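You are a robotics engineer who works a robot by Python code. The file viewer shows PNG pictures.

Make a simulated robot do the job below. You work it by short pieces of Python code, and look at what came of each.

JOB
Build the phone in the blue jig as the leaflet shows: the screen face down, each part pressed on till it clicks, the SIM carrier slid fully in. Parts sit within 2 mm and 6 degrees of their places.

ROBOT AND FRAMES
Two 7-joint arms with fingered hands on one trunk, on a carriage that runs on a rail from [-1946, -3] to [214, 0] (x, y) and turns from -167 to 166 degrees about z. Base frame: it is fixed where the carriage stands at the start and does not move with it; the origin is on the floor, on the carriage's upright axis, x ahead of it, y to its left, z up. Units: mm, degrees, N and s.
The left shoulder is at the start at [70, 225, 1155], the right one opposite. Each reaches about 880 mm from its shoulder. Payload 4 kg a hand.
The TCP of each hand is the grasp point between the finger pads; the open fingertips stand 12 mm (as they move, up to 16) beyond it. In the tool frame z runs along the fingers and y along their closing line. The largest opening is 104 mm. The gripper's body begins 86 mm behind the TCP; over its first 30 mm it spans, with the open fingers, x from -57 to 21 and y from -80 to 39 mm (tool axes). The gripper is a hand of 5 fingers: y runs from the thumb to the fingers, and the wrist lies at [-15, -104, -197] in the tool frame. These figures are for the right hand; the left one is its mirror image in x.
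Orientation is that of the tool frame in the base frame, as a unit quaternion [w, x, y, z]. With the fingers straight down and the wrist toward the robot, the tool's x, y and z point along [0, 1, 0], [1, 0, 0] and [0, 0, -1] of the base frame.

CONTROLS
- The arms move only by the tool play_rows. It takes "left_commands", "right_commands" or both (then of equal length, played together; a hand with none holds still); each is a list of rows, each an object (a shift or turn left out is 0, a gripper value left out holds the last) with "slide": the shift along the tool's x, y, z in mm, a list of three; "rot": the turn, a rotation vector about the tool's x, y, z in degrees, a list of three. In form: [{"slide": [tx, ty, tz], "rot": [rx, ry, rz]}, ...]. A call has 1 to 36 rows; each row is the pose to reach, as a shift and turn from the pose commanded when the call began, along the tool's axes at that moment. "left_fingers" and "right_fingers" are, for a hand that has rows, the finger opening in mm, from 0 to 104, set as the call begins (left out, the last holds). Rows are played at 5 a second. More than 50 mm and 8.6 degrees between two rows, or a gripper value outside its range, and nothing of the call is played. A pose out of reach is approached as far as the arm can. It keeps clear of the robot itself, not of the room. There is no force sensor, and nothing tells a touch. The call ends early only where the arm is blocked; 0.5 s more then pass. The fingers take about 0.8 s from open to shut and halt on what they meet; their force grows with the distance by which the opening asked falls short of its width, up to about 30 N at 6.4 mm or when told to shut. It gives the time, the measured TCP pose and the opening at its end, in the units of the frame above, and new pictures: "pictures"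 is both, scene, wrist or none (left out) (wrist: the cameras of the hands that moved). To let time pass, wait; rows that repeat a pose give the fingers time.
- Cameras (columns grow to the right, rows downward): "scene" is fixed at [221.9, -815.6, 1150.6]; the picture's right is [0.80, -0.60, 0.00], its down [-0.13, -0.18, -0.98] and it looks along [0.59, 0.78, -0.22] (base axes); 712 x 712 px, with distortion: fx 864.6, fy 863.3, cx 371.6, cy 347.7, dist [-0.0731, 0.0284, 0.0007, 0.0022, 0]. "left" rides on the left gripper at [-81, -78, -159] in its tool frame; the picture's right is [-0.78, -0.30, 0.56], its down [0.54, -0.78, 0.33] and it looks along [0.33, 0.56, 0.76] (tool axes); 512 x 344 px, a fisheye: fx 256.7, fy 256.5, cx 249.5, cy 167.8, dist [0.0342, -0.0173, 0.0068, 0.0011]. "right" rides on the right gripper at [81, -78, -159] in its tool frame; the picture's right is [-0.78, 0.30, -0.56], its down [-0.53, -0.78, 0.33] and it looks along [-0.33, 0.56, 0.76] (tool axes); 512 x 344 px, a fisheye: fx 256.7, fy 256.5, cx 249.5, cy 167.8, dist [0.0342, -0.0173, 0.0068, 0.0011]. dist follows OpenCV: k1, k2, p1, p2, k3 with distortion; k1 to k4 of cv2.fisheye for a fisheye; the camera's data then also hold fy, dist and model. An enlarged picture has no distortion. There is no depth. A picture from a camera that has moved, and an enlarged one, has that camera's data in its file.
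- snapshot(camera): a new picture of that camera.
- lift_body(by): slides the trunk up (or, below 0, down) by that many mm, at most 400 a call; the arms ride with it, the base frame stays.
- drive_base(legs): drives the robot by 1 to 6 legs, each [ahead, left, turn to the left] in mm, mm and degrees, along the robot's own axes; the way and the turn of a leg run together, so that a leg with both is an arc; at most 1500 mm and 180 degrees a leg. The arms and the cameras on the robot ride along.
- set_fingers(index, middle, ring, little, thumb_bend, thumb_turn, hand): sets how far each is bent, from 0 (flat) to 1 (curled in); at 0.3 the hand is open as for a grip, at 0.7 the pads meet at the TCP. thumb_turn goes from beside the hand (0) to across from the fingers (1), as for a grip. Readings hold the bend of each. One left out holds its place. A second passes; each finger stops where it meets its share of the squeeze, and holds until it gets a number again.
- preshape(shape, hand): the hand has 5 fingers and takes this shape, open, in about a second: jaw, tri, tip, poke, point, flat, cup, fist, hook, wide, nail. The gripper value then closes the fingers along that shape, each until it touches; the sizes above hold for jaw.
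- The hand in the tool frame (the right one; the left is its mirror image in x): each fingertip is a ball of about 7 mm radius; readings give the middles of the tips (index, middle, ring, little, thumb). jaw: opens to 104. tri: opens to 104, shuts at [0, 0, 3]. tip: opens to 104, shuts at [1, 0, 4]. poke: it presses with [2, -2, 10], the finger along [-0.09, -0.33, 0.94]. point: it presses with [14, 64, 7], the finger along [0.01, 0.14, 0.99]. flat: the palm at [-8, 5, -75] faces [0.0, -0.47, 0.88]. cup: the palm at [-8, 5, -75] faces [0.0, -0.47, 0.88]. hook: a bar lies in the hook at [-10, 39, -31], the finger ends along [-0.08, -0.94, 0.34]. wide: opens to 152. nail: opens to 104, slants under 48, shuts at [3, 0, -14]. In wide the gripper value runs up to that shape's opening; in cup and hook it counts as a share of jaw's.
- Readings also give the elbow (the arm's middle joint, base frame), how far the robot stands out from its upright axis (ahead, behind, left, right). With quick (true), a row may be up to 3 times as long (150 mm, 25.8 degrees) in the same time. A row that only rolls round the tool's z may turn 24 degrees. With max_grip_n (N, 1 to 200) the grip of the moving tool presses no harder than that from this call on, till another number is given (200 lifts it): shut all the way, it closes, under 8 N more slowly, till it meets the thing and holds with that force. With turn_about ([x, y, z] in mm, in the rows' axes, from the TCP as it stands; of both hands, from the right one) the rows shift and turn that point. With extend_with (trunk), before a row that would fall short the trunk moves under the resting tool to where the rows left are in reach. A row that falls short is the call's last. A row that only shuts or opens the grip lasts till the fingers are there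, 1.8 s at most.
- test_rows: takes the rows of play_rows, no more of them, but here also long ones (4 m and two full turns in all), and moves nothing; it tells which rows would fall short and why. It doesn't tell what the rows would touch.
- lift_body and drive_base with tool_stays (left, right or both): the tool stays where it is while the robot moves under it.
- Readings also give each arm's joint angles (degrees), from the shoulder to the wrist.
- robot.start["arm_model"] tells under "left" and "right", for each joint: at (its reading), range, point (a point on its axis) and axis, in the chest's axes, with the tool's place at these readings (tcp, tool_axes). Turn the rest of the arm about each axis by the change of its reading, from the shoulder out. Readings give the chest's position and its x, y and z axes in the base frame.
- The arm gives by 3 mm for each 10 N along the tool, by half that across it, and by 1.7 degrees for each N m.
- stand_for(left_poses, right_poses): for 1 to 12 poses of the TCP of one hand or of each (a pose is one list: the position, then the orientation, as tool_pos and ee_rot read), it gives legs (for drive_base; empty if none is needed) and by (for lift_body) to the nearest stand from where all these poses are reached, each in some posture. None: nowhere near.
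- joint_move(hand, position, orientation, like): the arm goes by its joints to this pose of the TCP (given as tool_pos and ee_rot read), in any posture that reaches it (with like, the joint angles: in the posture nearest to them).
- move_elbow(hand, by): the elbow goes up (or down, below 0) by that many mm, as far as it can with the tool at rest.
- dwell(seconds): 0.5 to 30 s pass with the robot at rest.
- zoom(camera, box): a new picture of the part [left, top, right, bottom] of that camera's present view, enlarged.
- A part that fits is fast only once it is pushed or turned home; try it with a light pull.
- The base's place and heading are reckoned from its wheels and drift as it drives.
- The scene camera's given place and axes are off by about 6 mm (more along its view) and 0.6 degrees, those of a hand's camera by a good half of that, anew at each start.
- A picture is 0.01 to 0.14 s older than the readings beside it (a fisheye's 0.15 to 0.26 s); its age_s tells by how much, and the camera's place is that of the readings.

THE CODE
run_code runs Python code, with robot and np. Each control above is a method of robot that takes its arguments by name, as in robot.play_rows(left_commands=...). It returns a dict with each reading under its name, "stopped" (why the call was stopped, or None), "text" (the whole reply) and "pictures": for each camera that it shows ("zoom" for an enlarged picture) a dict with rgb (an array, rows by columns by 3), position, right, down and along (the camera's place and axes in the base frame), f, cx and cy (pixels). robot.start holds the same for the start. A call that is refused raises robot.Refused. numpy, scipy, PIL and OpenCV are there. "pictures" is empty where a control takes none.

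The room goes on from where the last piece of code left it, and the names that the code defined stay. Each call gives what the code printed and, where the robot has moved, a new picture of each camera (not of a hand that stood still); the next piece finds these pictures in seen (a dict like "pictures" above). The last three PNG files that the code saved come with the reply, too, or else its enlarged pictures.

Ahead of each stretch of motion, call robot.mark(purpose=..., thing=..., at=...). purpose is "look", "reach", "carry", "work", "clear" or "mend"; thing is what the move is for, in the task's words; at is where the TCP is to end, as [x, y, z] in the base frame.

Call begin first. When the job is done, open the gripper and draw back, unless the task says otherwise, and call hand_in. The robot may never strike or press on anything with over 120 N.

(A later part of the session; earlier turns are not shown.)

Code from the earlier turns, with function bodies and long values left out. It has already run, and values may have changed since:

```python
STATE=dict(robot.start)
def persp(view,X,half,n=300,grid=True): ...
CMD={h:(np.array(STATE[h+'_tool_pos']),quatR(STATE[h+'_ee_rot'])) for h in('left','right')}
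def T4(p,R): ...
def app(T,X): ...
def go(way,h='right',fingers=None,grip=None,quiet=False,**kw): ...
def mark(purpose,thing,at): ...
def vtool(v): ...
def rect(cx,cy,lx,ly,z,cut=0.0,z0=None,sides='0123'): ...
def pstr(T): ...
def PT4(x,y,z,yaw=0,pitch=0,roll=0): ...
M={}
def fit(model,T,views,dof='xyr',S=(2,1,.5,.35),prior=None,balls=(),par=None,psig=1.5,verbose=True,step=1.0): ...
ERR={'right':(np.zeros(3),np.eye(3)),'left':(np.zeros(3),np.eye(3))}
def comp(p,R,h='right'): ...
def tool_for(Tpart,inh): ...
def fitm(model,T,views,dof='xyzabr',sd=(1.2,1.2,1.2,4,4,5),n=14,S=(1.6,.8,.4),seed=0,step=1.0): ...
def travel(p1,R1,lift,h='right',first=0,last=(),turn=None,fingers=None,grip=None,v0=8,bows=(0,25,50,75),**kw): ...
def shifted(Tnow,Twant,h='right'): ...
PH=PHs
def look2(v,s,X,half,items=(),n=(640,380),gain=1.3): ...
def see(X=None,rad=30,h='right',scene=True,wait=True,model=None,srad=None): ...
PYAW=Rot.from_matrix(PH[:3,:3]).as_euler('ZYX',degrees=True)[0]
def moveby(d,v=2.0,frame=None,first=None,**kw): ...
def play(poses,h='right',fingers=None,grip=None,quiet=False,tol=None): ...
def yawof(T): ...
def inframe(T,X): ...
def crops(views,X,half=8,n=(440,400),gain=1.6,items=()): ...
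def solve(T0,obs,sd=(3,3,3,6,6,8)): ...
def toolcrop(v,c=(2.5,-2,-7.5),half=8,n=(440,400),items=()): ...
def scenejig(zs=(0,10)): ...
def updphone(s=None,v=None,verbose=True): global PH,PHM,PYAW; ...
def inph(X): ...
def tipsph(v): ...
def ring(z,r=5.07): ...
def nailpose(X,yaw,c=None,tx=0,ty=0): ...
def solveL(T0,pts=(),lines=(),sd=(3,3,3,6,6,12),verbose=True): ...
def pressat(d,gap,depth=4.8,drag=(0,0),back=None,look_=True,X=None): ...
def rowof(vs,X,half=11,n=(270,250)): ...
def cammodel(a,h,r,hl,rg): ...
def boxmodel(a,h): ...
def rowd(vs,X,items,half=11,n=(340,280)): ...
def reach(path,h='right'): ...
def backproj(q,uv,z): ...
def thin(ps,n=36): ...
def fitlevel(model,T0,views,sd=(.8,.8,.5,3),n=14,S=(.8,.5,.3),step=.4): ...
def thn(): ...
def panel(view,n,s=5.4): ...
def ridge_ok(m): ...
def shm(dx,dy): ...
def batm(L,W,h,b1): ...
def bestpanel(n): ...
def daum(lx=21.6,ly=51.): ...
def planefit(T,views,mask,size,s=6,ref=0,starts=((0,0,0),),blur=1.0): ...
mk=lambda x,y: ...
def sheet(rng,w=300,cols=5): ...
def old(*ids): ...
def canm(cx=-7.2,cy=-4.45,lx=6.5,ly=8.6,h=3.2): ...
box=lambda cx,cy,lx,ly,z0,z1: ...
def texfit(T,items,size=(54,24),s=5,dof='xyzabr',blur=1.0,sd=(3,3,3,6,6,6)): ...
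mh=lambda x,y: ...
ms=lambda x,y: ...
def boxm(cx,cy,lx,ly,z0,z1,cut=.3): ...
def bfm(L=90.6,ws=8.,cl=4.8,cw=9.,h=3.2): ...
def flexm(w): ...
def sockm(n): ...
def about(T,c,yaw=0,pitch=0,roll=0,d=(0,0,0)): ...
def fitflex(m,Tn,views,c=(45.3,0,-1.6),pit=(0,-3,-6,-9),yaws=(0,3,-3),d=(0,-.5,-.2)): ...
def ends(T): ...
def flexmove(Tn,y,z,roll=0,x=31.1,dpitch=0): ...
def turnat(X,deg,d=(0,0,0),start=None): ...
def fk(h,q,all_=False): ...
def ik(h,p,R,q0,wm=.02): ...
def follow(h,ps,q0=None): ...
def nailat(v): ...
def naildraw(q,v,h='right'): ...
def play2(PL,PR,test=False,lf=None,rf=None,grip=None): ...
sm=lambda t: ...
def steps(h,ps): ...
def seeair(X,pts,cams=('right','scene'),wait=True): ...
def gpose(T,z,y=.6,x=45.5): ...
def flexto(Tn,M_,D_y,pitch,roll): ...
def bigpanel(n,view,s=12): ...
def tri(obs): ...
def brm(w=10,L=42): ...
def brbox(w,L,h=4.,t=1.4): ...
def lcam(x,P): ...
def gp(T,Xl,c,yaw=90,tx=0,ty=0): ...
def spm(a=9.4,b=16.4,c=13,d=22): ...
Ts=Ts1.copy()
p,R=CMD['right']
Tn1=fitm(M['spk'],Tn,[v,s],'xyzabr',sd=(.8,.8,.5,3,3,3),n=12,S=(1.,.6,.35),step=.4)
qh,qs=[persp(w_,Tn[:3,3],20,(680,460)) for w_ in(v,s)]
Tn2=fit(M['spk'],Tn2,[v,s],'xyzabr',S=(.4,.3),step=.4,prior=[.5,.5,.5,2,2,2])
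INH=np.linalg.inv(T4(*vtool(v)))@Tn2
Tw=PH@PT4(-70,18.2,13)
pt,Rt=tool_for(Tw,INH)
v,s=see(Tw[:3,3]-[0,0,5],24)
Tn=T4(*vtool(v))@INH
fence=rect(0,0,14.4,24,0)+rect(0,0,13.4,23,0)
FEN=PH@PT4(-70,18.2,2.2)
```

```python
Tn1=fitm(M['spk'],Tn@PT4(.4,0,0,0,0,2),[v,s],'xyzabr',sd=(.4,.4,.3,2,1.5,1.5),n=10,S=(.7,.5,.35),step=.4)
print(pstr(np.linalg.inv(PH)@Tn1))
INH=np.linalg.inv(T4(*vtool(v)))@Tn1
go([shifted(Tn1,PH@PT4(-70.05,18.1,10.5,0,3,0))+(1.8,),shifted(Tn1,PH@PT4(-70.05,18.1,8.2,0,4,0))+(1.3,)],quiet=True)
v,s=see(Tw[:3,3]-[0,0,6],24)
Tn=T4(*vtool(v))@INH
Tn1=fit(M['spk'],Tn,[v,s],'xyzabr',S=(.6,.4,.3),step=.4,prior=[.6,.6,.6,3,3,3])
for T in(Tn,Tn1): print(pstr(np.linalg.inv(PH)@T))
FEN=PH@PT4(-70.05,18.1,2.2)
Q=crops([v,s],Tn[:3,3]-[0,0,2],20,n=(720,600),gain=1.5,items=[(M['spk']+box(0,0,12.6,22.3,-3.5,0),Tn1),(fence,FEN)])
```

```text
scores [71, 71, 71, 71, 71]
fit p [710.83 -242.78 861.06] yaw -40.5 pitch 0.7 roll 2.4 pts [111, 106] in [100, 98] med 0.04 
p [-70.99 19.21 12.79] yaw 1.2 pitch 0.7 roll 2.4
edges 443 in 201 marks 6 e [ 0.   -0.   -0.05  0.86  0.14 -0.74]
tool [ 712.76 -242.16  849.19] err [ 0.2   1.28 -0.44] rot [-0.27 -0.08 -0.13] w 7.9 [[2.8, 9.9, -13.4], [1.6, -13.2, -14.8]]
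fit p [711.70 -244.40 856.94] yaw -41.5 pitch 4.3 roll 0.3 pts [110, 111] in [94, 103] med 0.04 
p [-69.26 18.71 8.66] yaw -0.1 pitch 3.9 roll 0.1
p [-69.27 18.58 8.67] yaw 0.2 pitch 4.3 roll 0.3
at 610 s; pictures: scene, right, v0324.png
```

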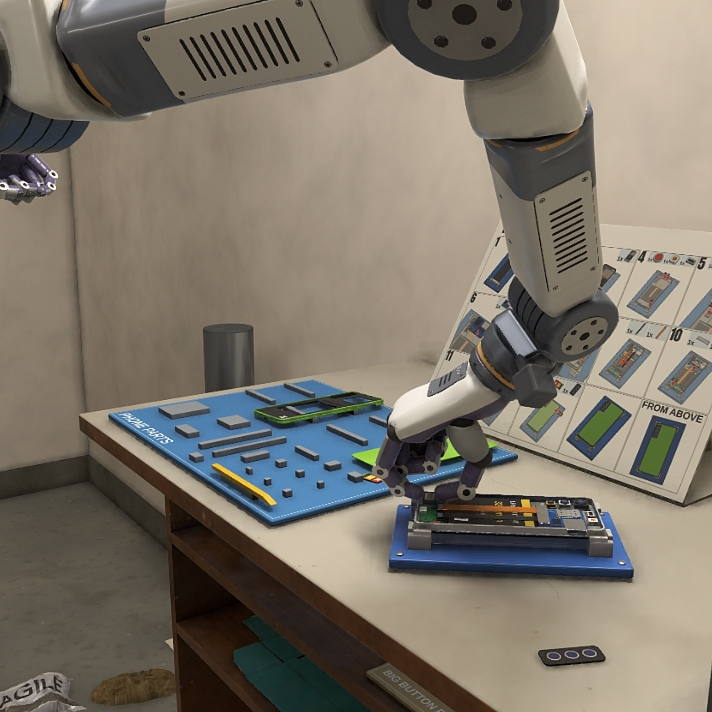

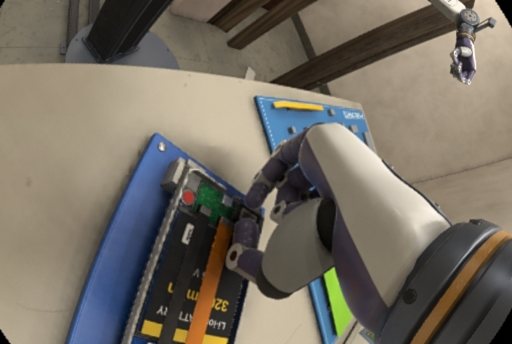

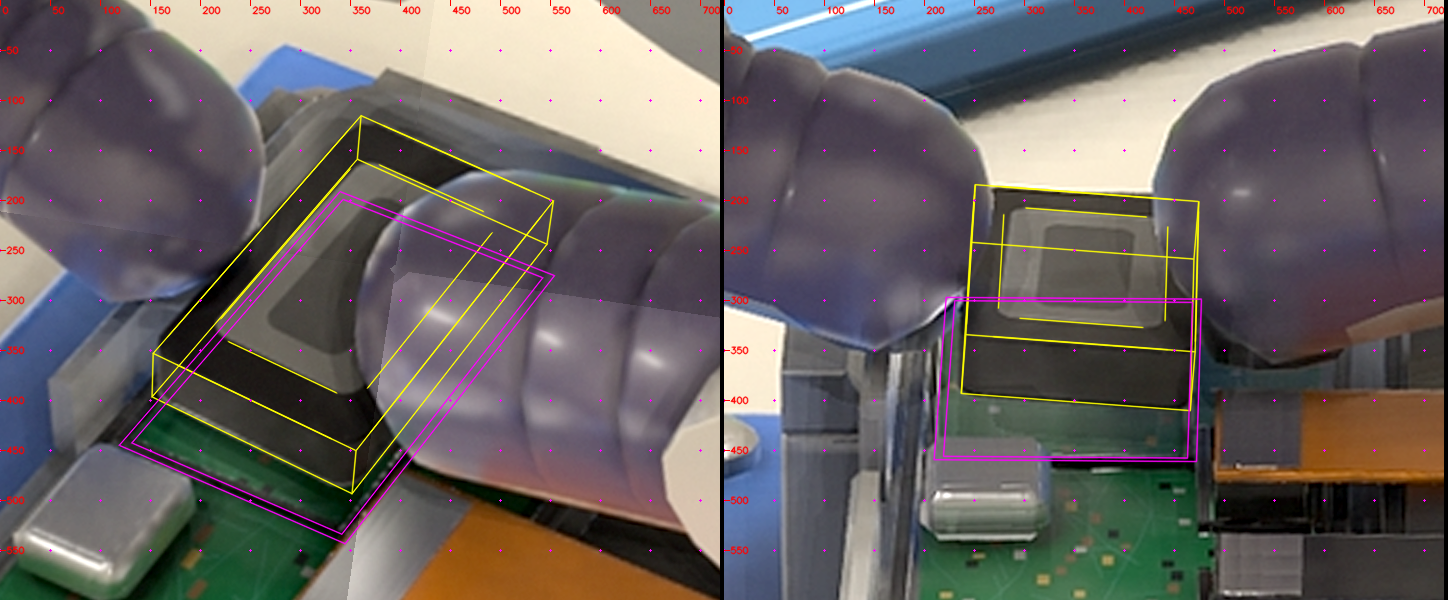

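```python
INH=np.linalg.inv(T4(*vtool(v)))@Tn1
moveby([-.45,-.55,-1.1],1.2,first=-.4)
v,s=see(Tw[:3,3]-[0,0,6],22)
Tn1=fit(M['spk'],T4(*vtool(v))@INH,[v,s],'xyzabr',S=(.6,.4,.3),step=.4,prior=[.6,.6,.6,3,3,3],verbose=False)
L=np.linalg.inv(PH)@Tn1;b=app(L,[0,0,-3.4]);print(pstr(L),b)
if abs(b[0]+69.9)<.45 and abs(b[1]-18.1)<.4:
    play([CMD['right']]*3,fingers=13,quiet=True)
    v,s=see(Tw[:3,3]-[0,0,6],22,wait=False)
    Tn1=fitm(M['spk'],PH@PT4(-70,18.1,6.1),[v,s],'xyzabr',sd=(.5,.5,.3,2,1.5,1.5),n=10,S=(.7,.5,.35),step=.4);print('released',pstr(np.linalg.inv(PH)@Tn1))
Q=crops([v,s],Tn[:3,3]-[0,0,3],20,n=(720,600),gain=1.5,items=[(M['spk']+box(0,0,12.6,22.3,-3.5,0),Tn1),(fence,FEN)])
```

```text
edges 427 in 177 marks 6 e [-0.   -0.05 -0.06  0.88  0.19 -0.71]
tool [ 712.31 -242.38  848.91] err [0.45 1.17 0.37] rot [-0.28 -0.11 -0.14] w 7.7 [[2.8, 9.5, -14.0], [1.6, -13.2, -14.8]]
p [-69.41 18.18 8.39] yaw 0.4 pitch 5.6 roll 0.2 [-69.74  18.18   5.01]
edges 420 in 178 marks 5 e [-0.06 -0.07  0.08  0.43  0.61 -0.27]
tool [ 712.36 -242.43  847.97] err [ 0.5   1.12 -0.57] rot [-0.23 -0.   -0.06] w 11.8 [[2.7, 12.0, -13.4], [1.9, -13.7, -15.2]]
scores [97, 97, 97, 97, 97]
fit p [711.11 -243.79 854.42] yaw -46.6 pitch 1.0 roll -0.2 pts [143, 187] in [130, 128] med 0.08 
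released p [-70.11 18.64 6.15] yaw -4.9 pitch 1.0 roll -0.2
at 612 s; pictures: scene, right, v0325.png
```

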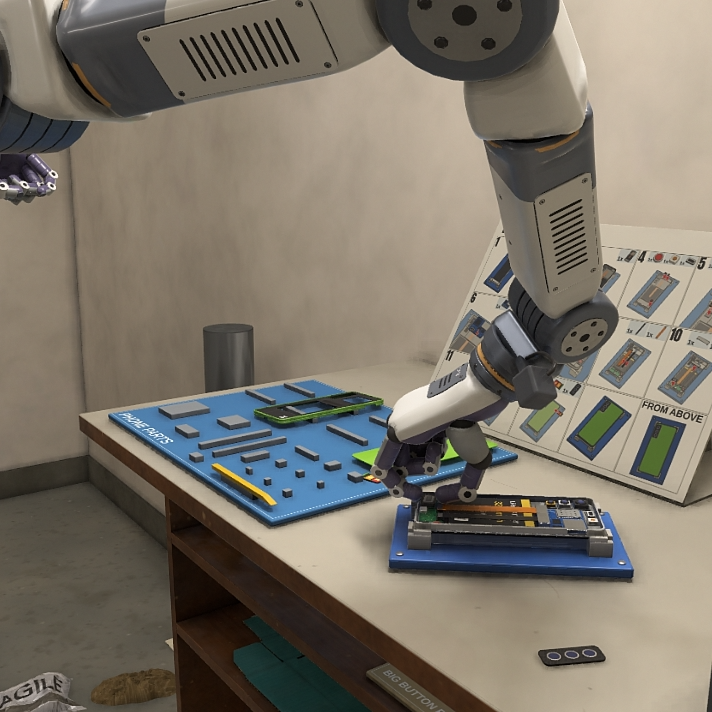

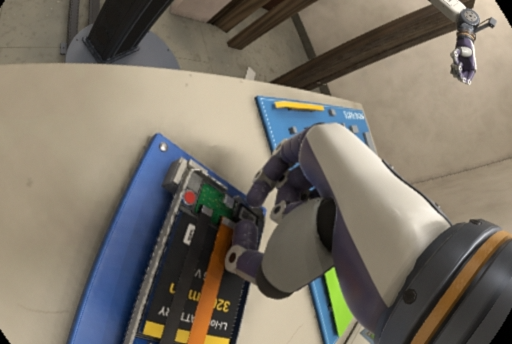

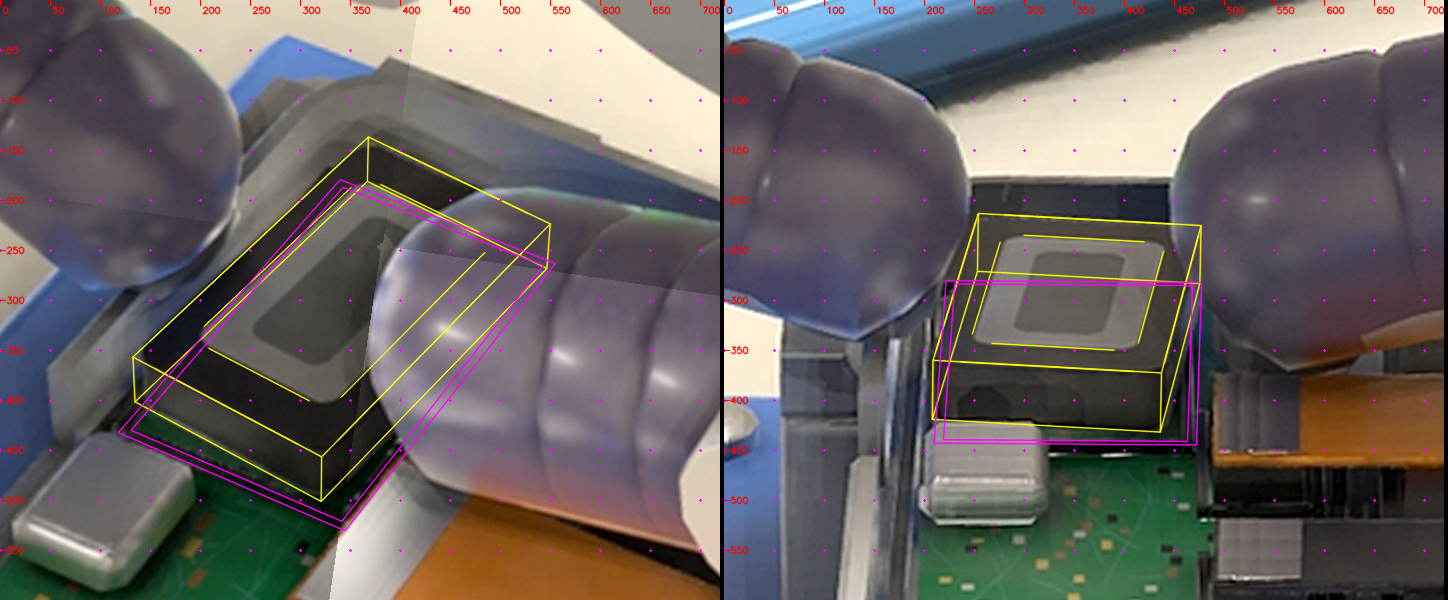

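```python
Xp=app(PH,[-70.1,18.6,6.15]);pp,Rp_=nailpose(Xp,PYAW+180-5.5,thn()+[0,0,-.5],tx=-3,ty=-2)
mark('work','loudspeaker',pp)
p,R=CMD['right'];ERR['right']=(np.array([-.3,1.1,-.8]),np.eye(3));pp,Rp_=comp(pp,Rp_)
go([(p+[0,0,3.5],R,2),(pp+[0,0,4],Rp_,5),(pp+[0,0,1.5],Rp_,1.5)],quiet=True,wmax=4)
v,s=see(Tw[:3,3]-[0,0,6],22);updphone(s)
Tn1=fit(M['spk'],Tn1,[v,s],'xyr',S=(.6,.4,.3),step=.4,verbose=False)
pv,Rv=vtool(v);print(pstr(np.linalg.inv(PH)@Tn1),'thumb nail',inph(pv+Rv@(thn()+[0,0,-.5])))
Q=crops([v,s],Tn[:3,3]-[0,0,3],20,n=(720,600),gain=1.5,items=[(M['spk']+box(0,0,12.6,22.3,-3.5,0),Tn1),(fence,PH@PT4(-70.05,18.1,2.2))])
```

```text
edges 378 in 190 marks 4 e [-0.03  0.01 -0.01  0.57  0.28 -0.65]
tool [ 705.39 -232.24  848.97] err [ 0.39  1.9  -1.27] rot [-0.16 -0.15  0.04] w 13.3 [[3.1, 14.5, -13.3], [1.9, -13.7, -15.2]]
phone moved p [-0.04 -0.01 0.00] yaw -0.0 pitch 0.0 roll 0.0 | from first p [-0.28 -0.01 0.00] yaw 0.2 pitch 0.0 roll 0.0
p [-70.16 18.65 6.15] yaw -4.6 pitch 1.0 roll -0.2 thumb nail [-70.1   19.66   7.23]
at 615 s; pictures: scene, right, v0326.png
```

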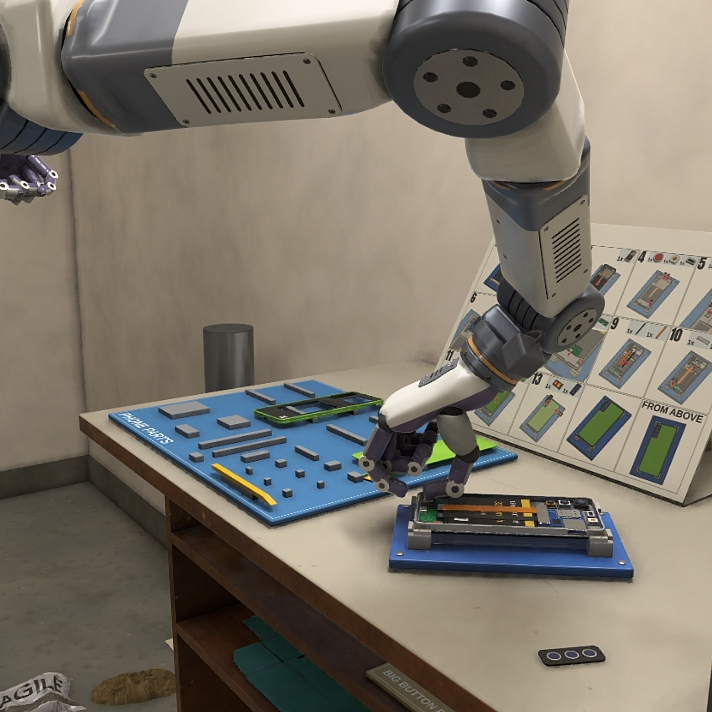

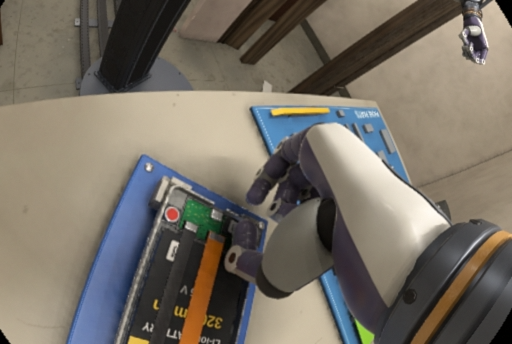

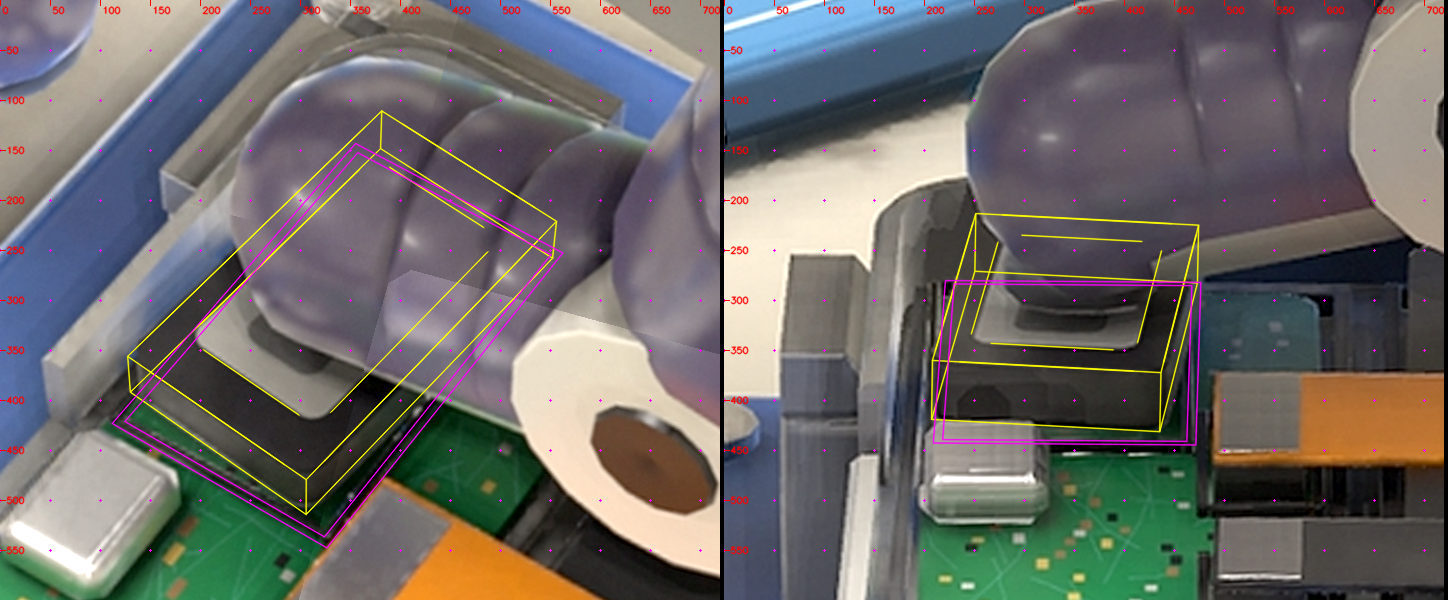

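```python
pc,Rc=CMD['right'];Xc=app(PH,[-70.15,18.65,6])-ERR['right'][0]
go([turnat(Xc,0,(0,-.4,-.7))+(1,),turnat(Xc,0,(0,-.5,-1.4))+(1,),turnat(Xc,2.3,(0,-.8,-1.45))+(1,),turnat(Xc,4.6,(0.05,-1.,-1.45))+(1,)],quiet=True)
v,s=see(Tw[:3,3]-[0,0,6],22)
Tn1=fitm(M['spk'],PH@PT4(-70.05,18.2,6.05),[v,s],'xyzr',sd=(.5,.5,.2,0,0,2),n=10,S=(.7,.5,.35),step=.4)
pv,Rv=vtool(v);print(pstr(np.linalg.inv(PH)@Tn1),'thumb nail',inph(pv+Rv@(thn()+[0,0,-.5])))
Q=crops([v,s],Tn[:3,3]-[0,0,3],20,n=(720,600),gain=1.5,items=[(M['spk']+box(0,0,12.6,22.3,-3.5,0),Tn1),(fence,PH@PT4(-70.05,18.1,2.2))])
```

```text
edges 392 in 169 marks 5 e [-0.08  0.03  0.07 -0.29  0.77 -0.43]
tool [ 703.96 -234.06  847.87] err [ 0.49  1.35 -0.92] rot [-0.11 -0.2  -0.09] w 13.3 [[3.1, 14.5, -13.3], [1.9, -13.7, -15.2]]
scores [56, 55, 55, 52, 52]
fit p [710.55 -243.53 854.43] yaw -46.7 pitch 0.0 roll 0.0 pts [70, 127] in [61, 78] med 0.08 
p [-70.66 18.45 6.16] yaw -5.0 pitch 0.0 roll 0.0 thumb nail [-69.7   18.28   6.13]
at 616 s; pictures: scene, right, v0327.png
```

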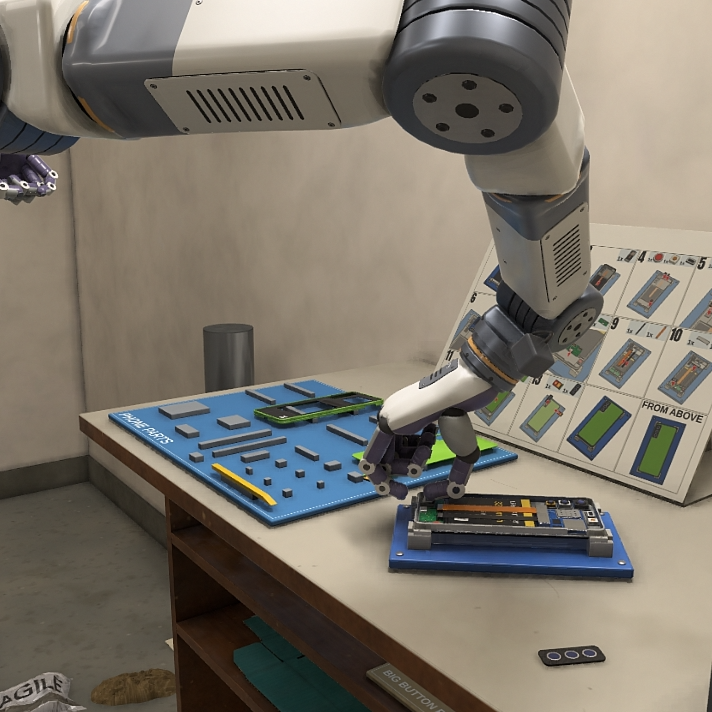

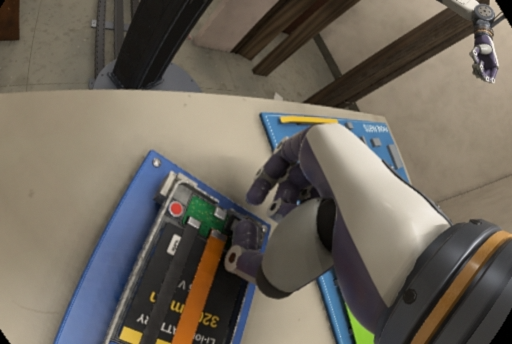

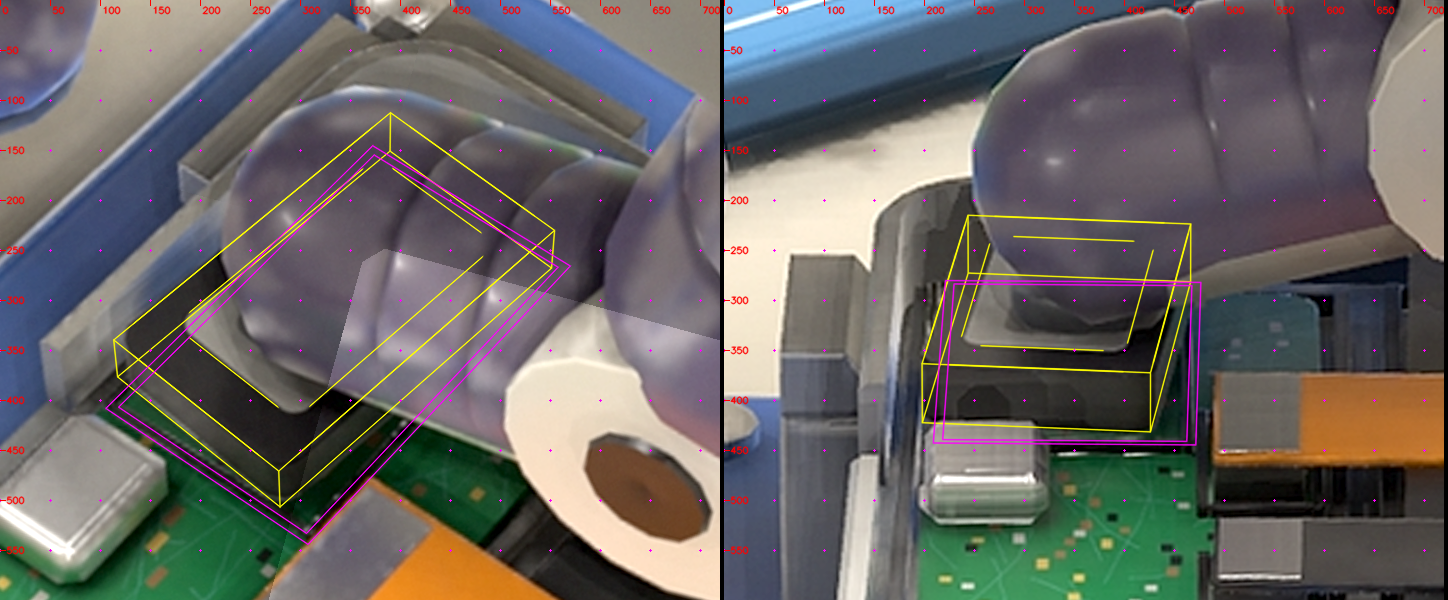

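```python
Xc=app(PH,[-70.66,18.45,6])-ERR['right'][0]
go([turnat(Xc,0,(0,0,-.9))+(1,),turnat(Xc,2.5,(.3,-.1,-1.))+(1,),turnat(Xc,5.,(.6,-.25,-1.))+(1,)],quiet=True)
v,s=see(Tw[:3,3]-[0,0,6],22)
Tn1=fitm(M['spk'],PH@PT4(-70.2,18.3,6.0,-1),[v,s],'xyzr',sd=(.5,.5,.2,0,0,2),n=10,S=(.7,.5,.35),step=.4)
pv,Rv=vtool(v);print(pstr(np.linalg.inv(PH)@Tn1),'thumb nail',inph(pv+Rv@(thn()+[0,0,-.5])))
Q=crops([v,s],Tn[:3,3]-[0,0,3],20,n=(720,600),gain=1.5,items=[(M['spk']+box(0,0,12.6,22.3,-3.5,0),Tn1),(fence,PH@PT4(-70.05,18.1,2.2))])
```

```text
edges 482 in 238 marks 4 e [-0.04  0.01  0.11  0.11  0.7  -0.88]
tool [ 703.22 -234.95  847.19] err [ 0.27  1.65 -0.6 ] rot [-0.03 -0.31 -0.03] w 13.5 [[3.1, 14.5, -13.3], [3.1, -14.7, -14.9]]
scores [52, 52, 43, 43, 41]
fit p [710.65 -243.64 854.06] yaw -48.6 pitch 0.0 roll 0.0 pts [56, 103] in [51, 91] med 0.05 
p [-70.52 18.45 5.79] yaw -6.9 pitch 0.0 roll 0.0 thumb nail [-68.46  18.27   5.4 ]
at 618 s; pictures: scene, right, v0328.png
```

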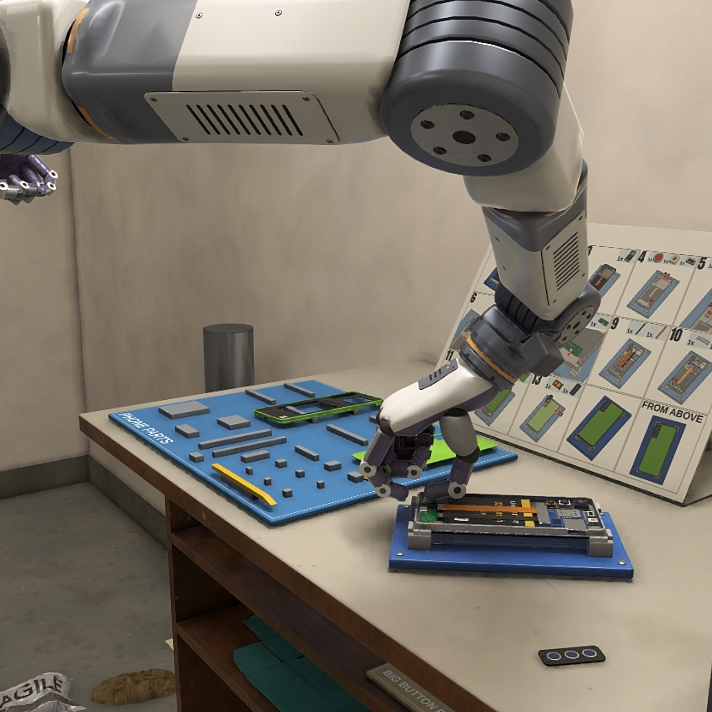

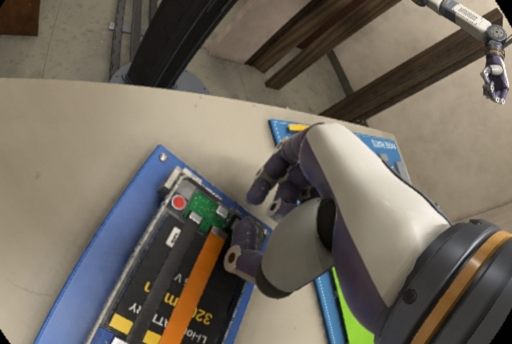

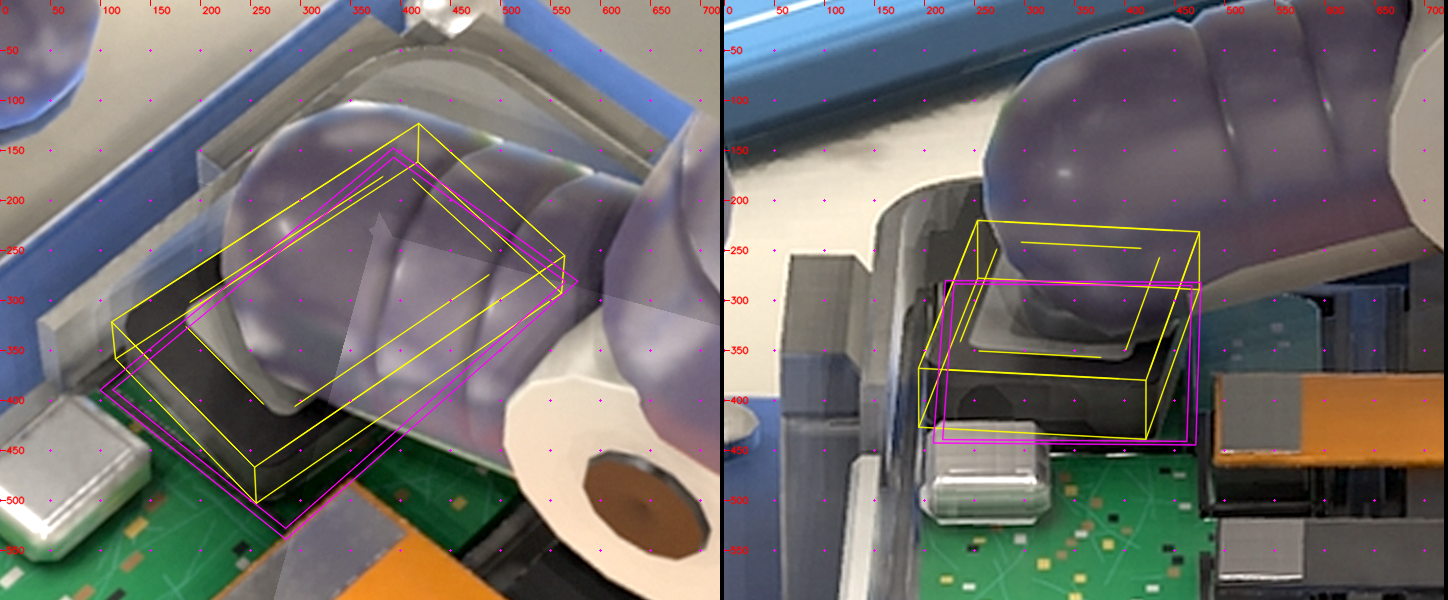

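```python
mark('mend','loudspeaker',app(PH,[-73,29,-3]))
p,R=CMD['right'];go([(p+[0,0,1.5],R,1),(p+[0,0,4],R,2.5)],quiet=True)
TH=np.array([2.4,-19.6,-7.2])
ERR['right']=(np.array([.3,1.2,-.8]),np.eye(3))
pp,Rp_=comp(*nailpose(app(PH,[-55.6,26.5,8.5]),PYAW+180,TH,tx=0,ty=0))
go([(pp,Rp_,5)],fingers=24,quiet=True,wmax=3)
v,s=see(Tw[:3,3]-[0,0,6],24);updphone(s)
Tn1=fitm(M['spk'],PH@PT4(-70.4,18.4,6.15,-6),[v,s],'xyzabr',sd=(.5,.5,.2,1,1,2),n=10,S=(.7,.5,.35),step=.4)
pv,Rv=vtool(v);print(pstr(np.linalg.inv(PH)@Tn1),'thumb ball',inph(pv+Rv@STATE['right_fingertips'][4]),inph(pv+Rv@TH))
Q=crops([v,s],Tn[:3,3]-[0,0,3],22,n=(720,600),gain=1.5,items=[(M['spk']+box(0,0,12.6,22.3,-3.5,0),Tn1),(fence,PH@PT4(-70.05,18.1,2.2))])
```

```text
edges 528 in 342 marks 6 e [ 0.07  0.01 -0.04  0.46  0.41 -0.1 ]
tool [ 713.92 -232.78  848.94] err [ 0.11  1.13 -1.43] rot [-0.17 -0.16  0.06] w 24.0 [[2.6, 18.6, -14.6], [2.5, -19.5, -15.8]]
phone moved p [0.10 -0.03 0.00] yaw 0.1 pitch 0.0 roll 0.0 | from first p [-0.17 -0.04 0.00] yaw 0.3 pitch 0.0 roll 0.0
scores [120, 108, 104, 104, 104]
fit p [710.91 -244.61 855.23] yaw -47.1 pitch 1.7 roll -3.2 pts [199, 237] in [138, 146] med 0.08 
p [-69.76 18.01 6.96] yaw -5.5 pitch 1.7 roll -3.2 thumb ball [-55.93  26.35  16.55] [-55.79  26.44   7.95]
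at 621 s; pictures: scene, right, v0329.png
```

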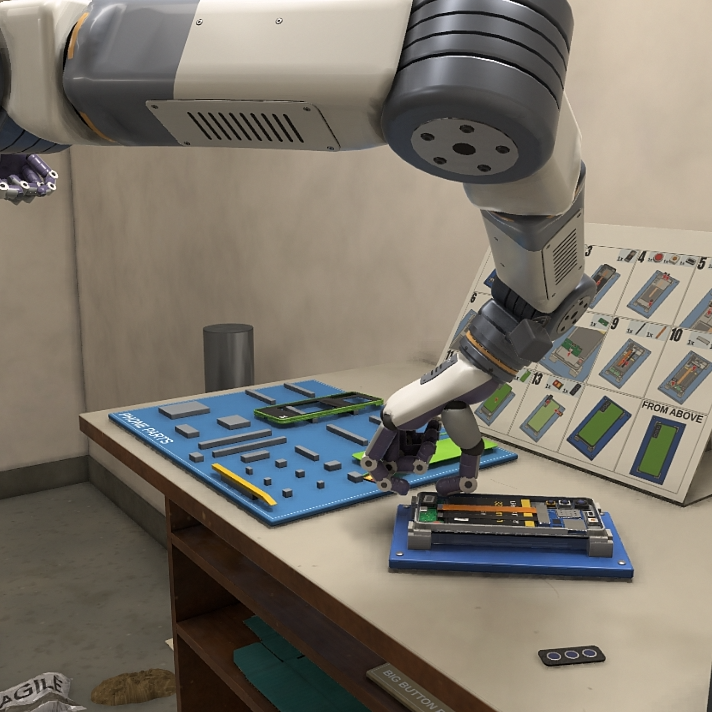

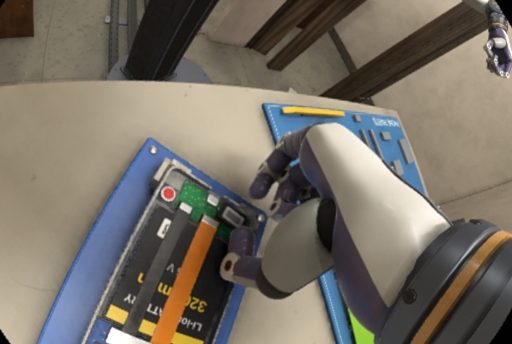

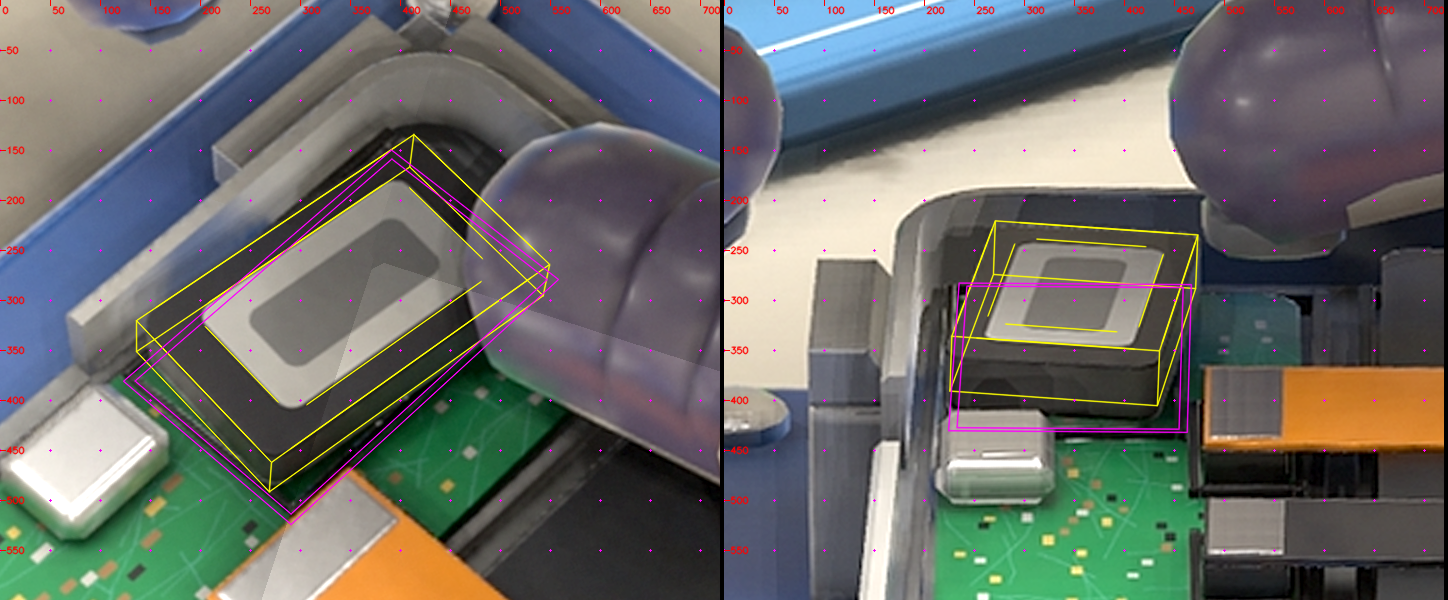

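```python
Tn1=fit(M['spk'],PH@PT4(-69.75,18.5,6.15,-5.5,1,0),[v,s],'xyr',S=(.5,.35,.3),step=.4,verbose=False);print(pstr(np.linalg.inv(PH)@Tn1))
p,R=CMD['right'];Rp=PH[:3,:3]
go([(p+Rp@[-.8,0,-2],R,2),(p+Rp@[-1.1,0,-4.2],R,1.2),(p+Rp@[-2.6,0,-4.2],R,.6)],quiet=True)
def spkcheck(T0):
    v,s=see(Tw[:3,3]-[0,0,6],24)
    T=fitm(M['spk'],T0,[v,s],'xyr',sd=(.4,.4,0,0,0,2.5),n=8,S=(.6,.4,.3),step=.4)
    pv,Rv=vtool(v);print(pstr(np.linalg.inv(PH)@T),'thumb ball',inph(pv+Rv@STATE['right_fingertips'][4]))
    crops([v,s],Tn[:3,3]-[0,0,3],20,n=(720,600),gain=1.5,items=[(M['spk']+box(0,0,12.6,22.3,-3.5,0),T),(fence,PH@PT4(-70.05,18.1,2.2))]);return v,s,T
v,s,Tn1=spkcheck(Tn1)
```

```text
p [-70.08 18.49 6.16] yaw -6.6 pitch 1.0 roll -0.0
edges 514 in 316 marks 6 e [ 0.04  0.   -0.14  0.2   0.23 -0.63]
tool [ 712.53 -231.66  846.32] err [0.67 0.53 0.16] rot [-0.16 -0.18  0.01] w 24.5 [[2.6, 18.6, -14.6], [2.0, -19.7, -15.9]]
scores [82, 82, 82, 79, 76]
fit p [710.72 -243.42 854.43] yaw -50.2 pitch 1.0 roll -0.1 pts [118, 204] in [70, 117] med 0.09 
p [-70.69 18.77 6.17] yaw -8.6 pitch 1.0 roll -0.1 thumb ball [-57.52  26.74  14.04]
at 623 s; pictures: scene, v0330.png
```

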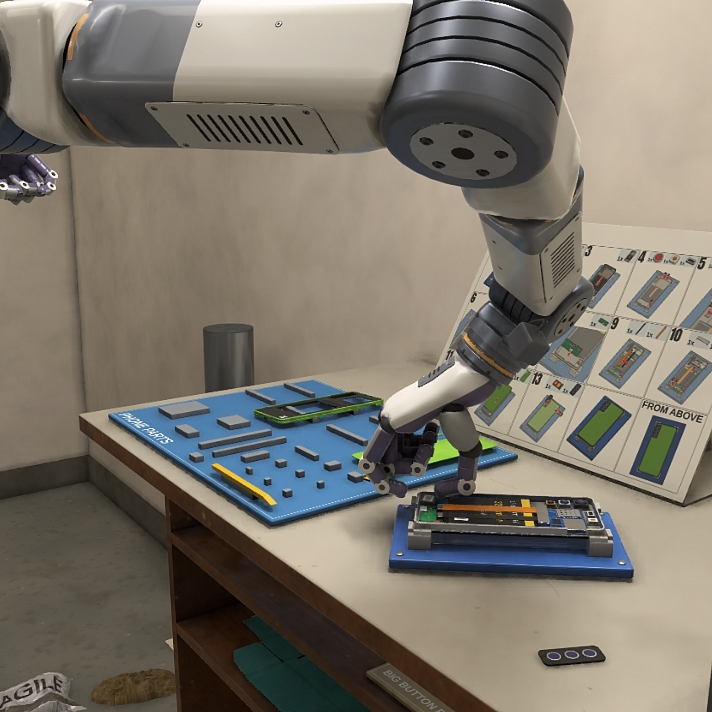

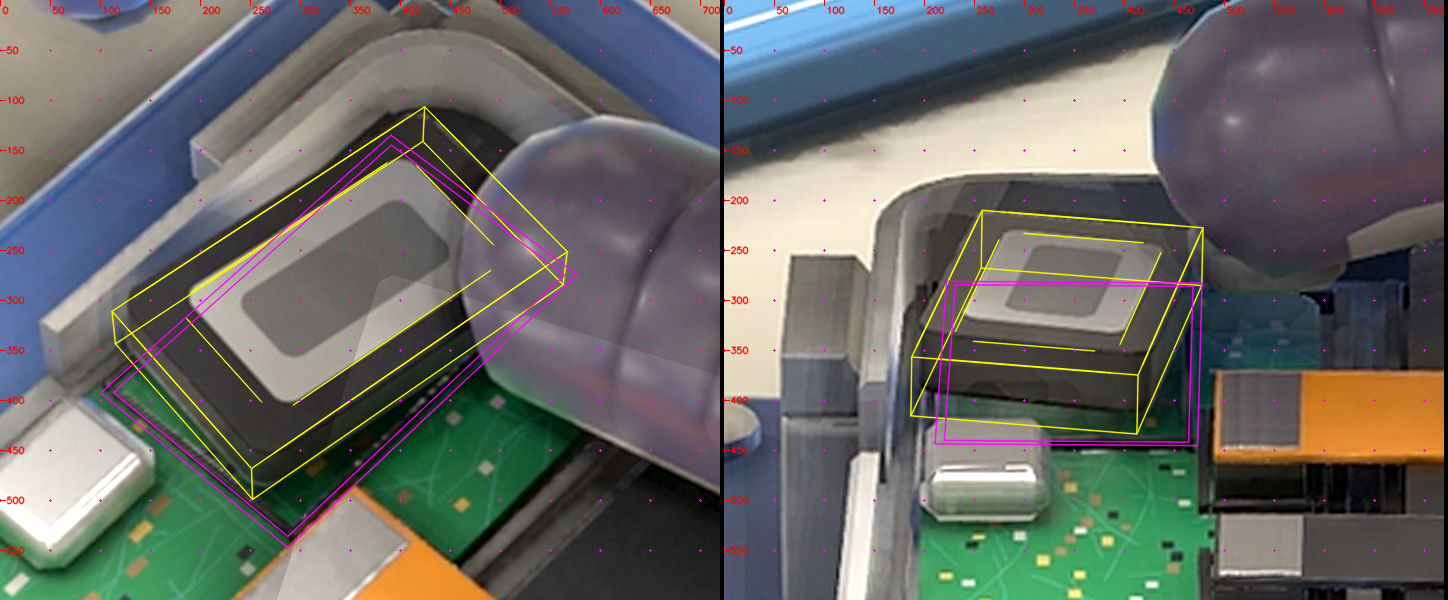

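```python
p,R=CMD['right']
go([(p+Rp@[0,0,2.2],R,1.2),(p+Rp@[3.8,-1,2.2],R,2),(p+Rp@[3.8,-1.2,-.5],R,1.2)],quiet=True)
v,s,Tn1=spkcheck(PH@PT4(-70.3,18.6,6.15,-7,.5,0))
```

```text
edges 517 in 297 marks 6 e [ 0.06 -0.01 -0.07  0.08  0.25 -0.57]
tool [ 714.22 -234.81  845.29] err [ 0.31  0.8  -0.38] rot [-0.13 -0.08  0.02] w 25.1 [[2.6, 18.6, -14.6], [2.0, -19.7, -15.9]]
scores [113, 113, 113, 109, 68]
fit p [710.64 -243.51 854.42] yaw -54.6 pitch 0.5 roll -0.1 pts [215, 242] in [179, 126] med 0.08 
p [-70.69 18.64 6.15] yaw -12.9 pitch 0.5 roll -0.1 thumb ball [-54.14  25.53  12.97]
at 625 s; pictures: scene, right, v0331.png
```

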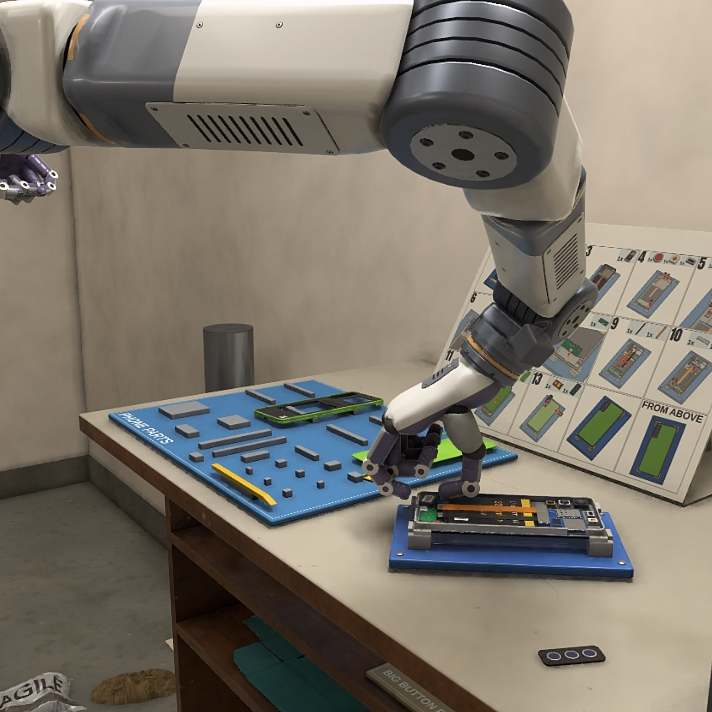

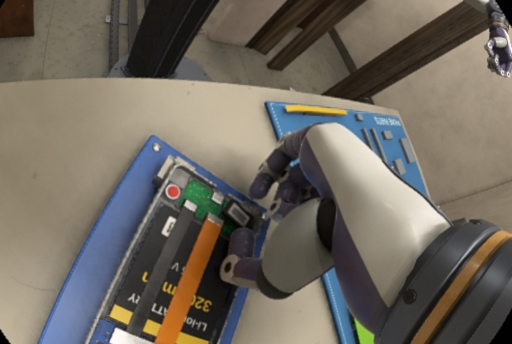

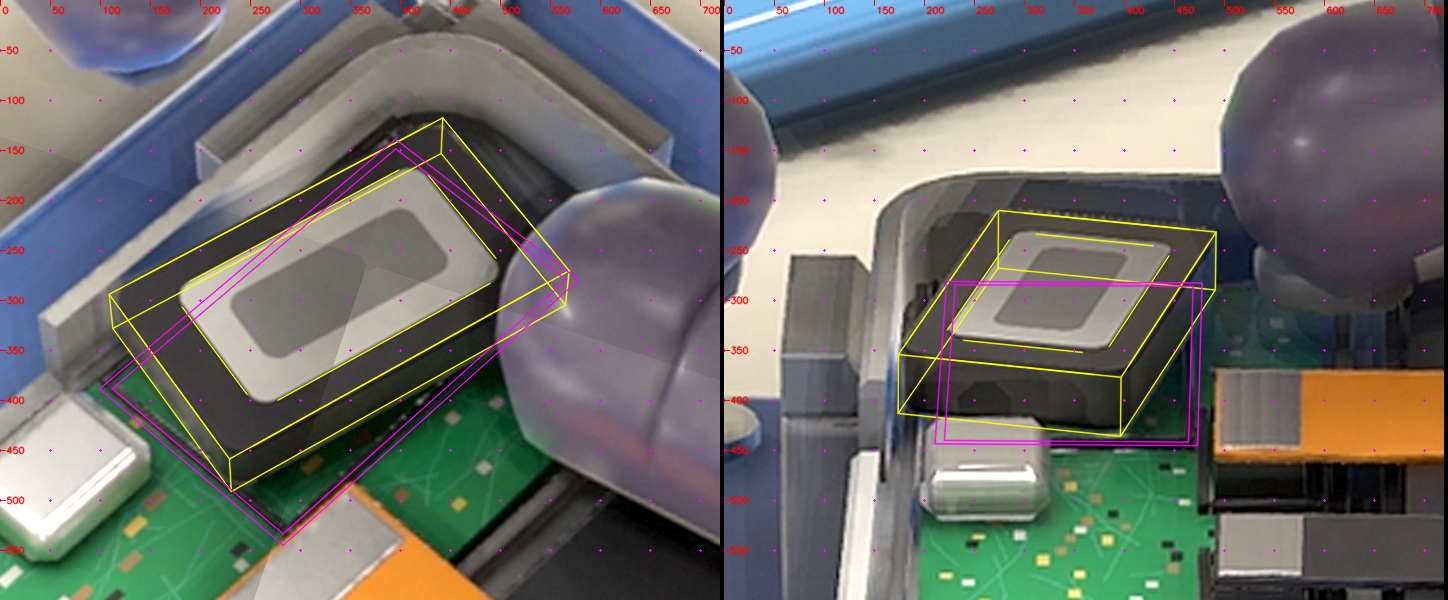

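```python
p,R=CMD['right']
go([(p+Rp@[-2.6,1.5,.1],R,1.3),(p+Rp@[-4.4,1.5,.1],R,.45)],quiet=True)
v,s,Tn1=spkcheck(PH@PT4(-70.7,18.6,6.15,-4,.5,0))
```

```text
edges 502 in 289 marks 6 e [ 0.09 -0.01 -0.09 -0.66 -0.19  0.05]
tool [ 711.91 -231.77  845.28] err [ 0.3  -0.21 -0.49] rot [-0.14 -0.06  0.04] w 25.1 [[2.6, 18.6, -14.6], [2.0, -19.7, -15.9]]
scores [107, 107, 100, 100, 100]
fit p [710.93 -243.21 854.42] yaw -42.7 pitch 0.5 roll 0.0 pts [142, 226] in [108, 153] med 0.07 
p [-70.67 19.07 6.15] yaw -1.1 pitch 0.5 roll 0.0 thumb ball [-57.88  26.27  12.97]
at 627 s; pictures: scene, right, v0332.png
```

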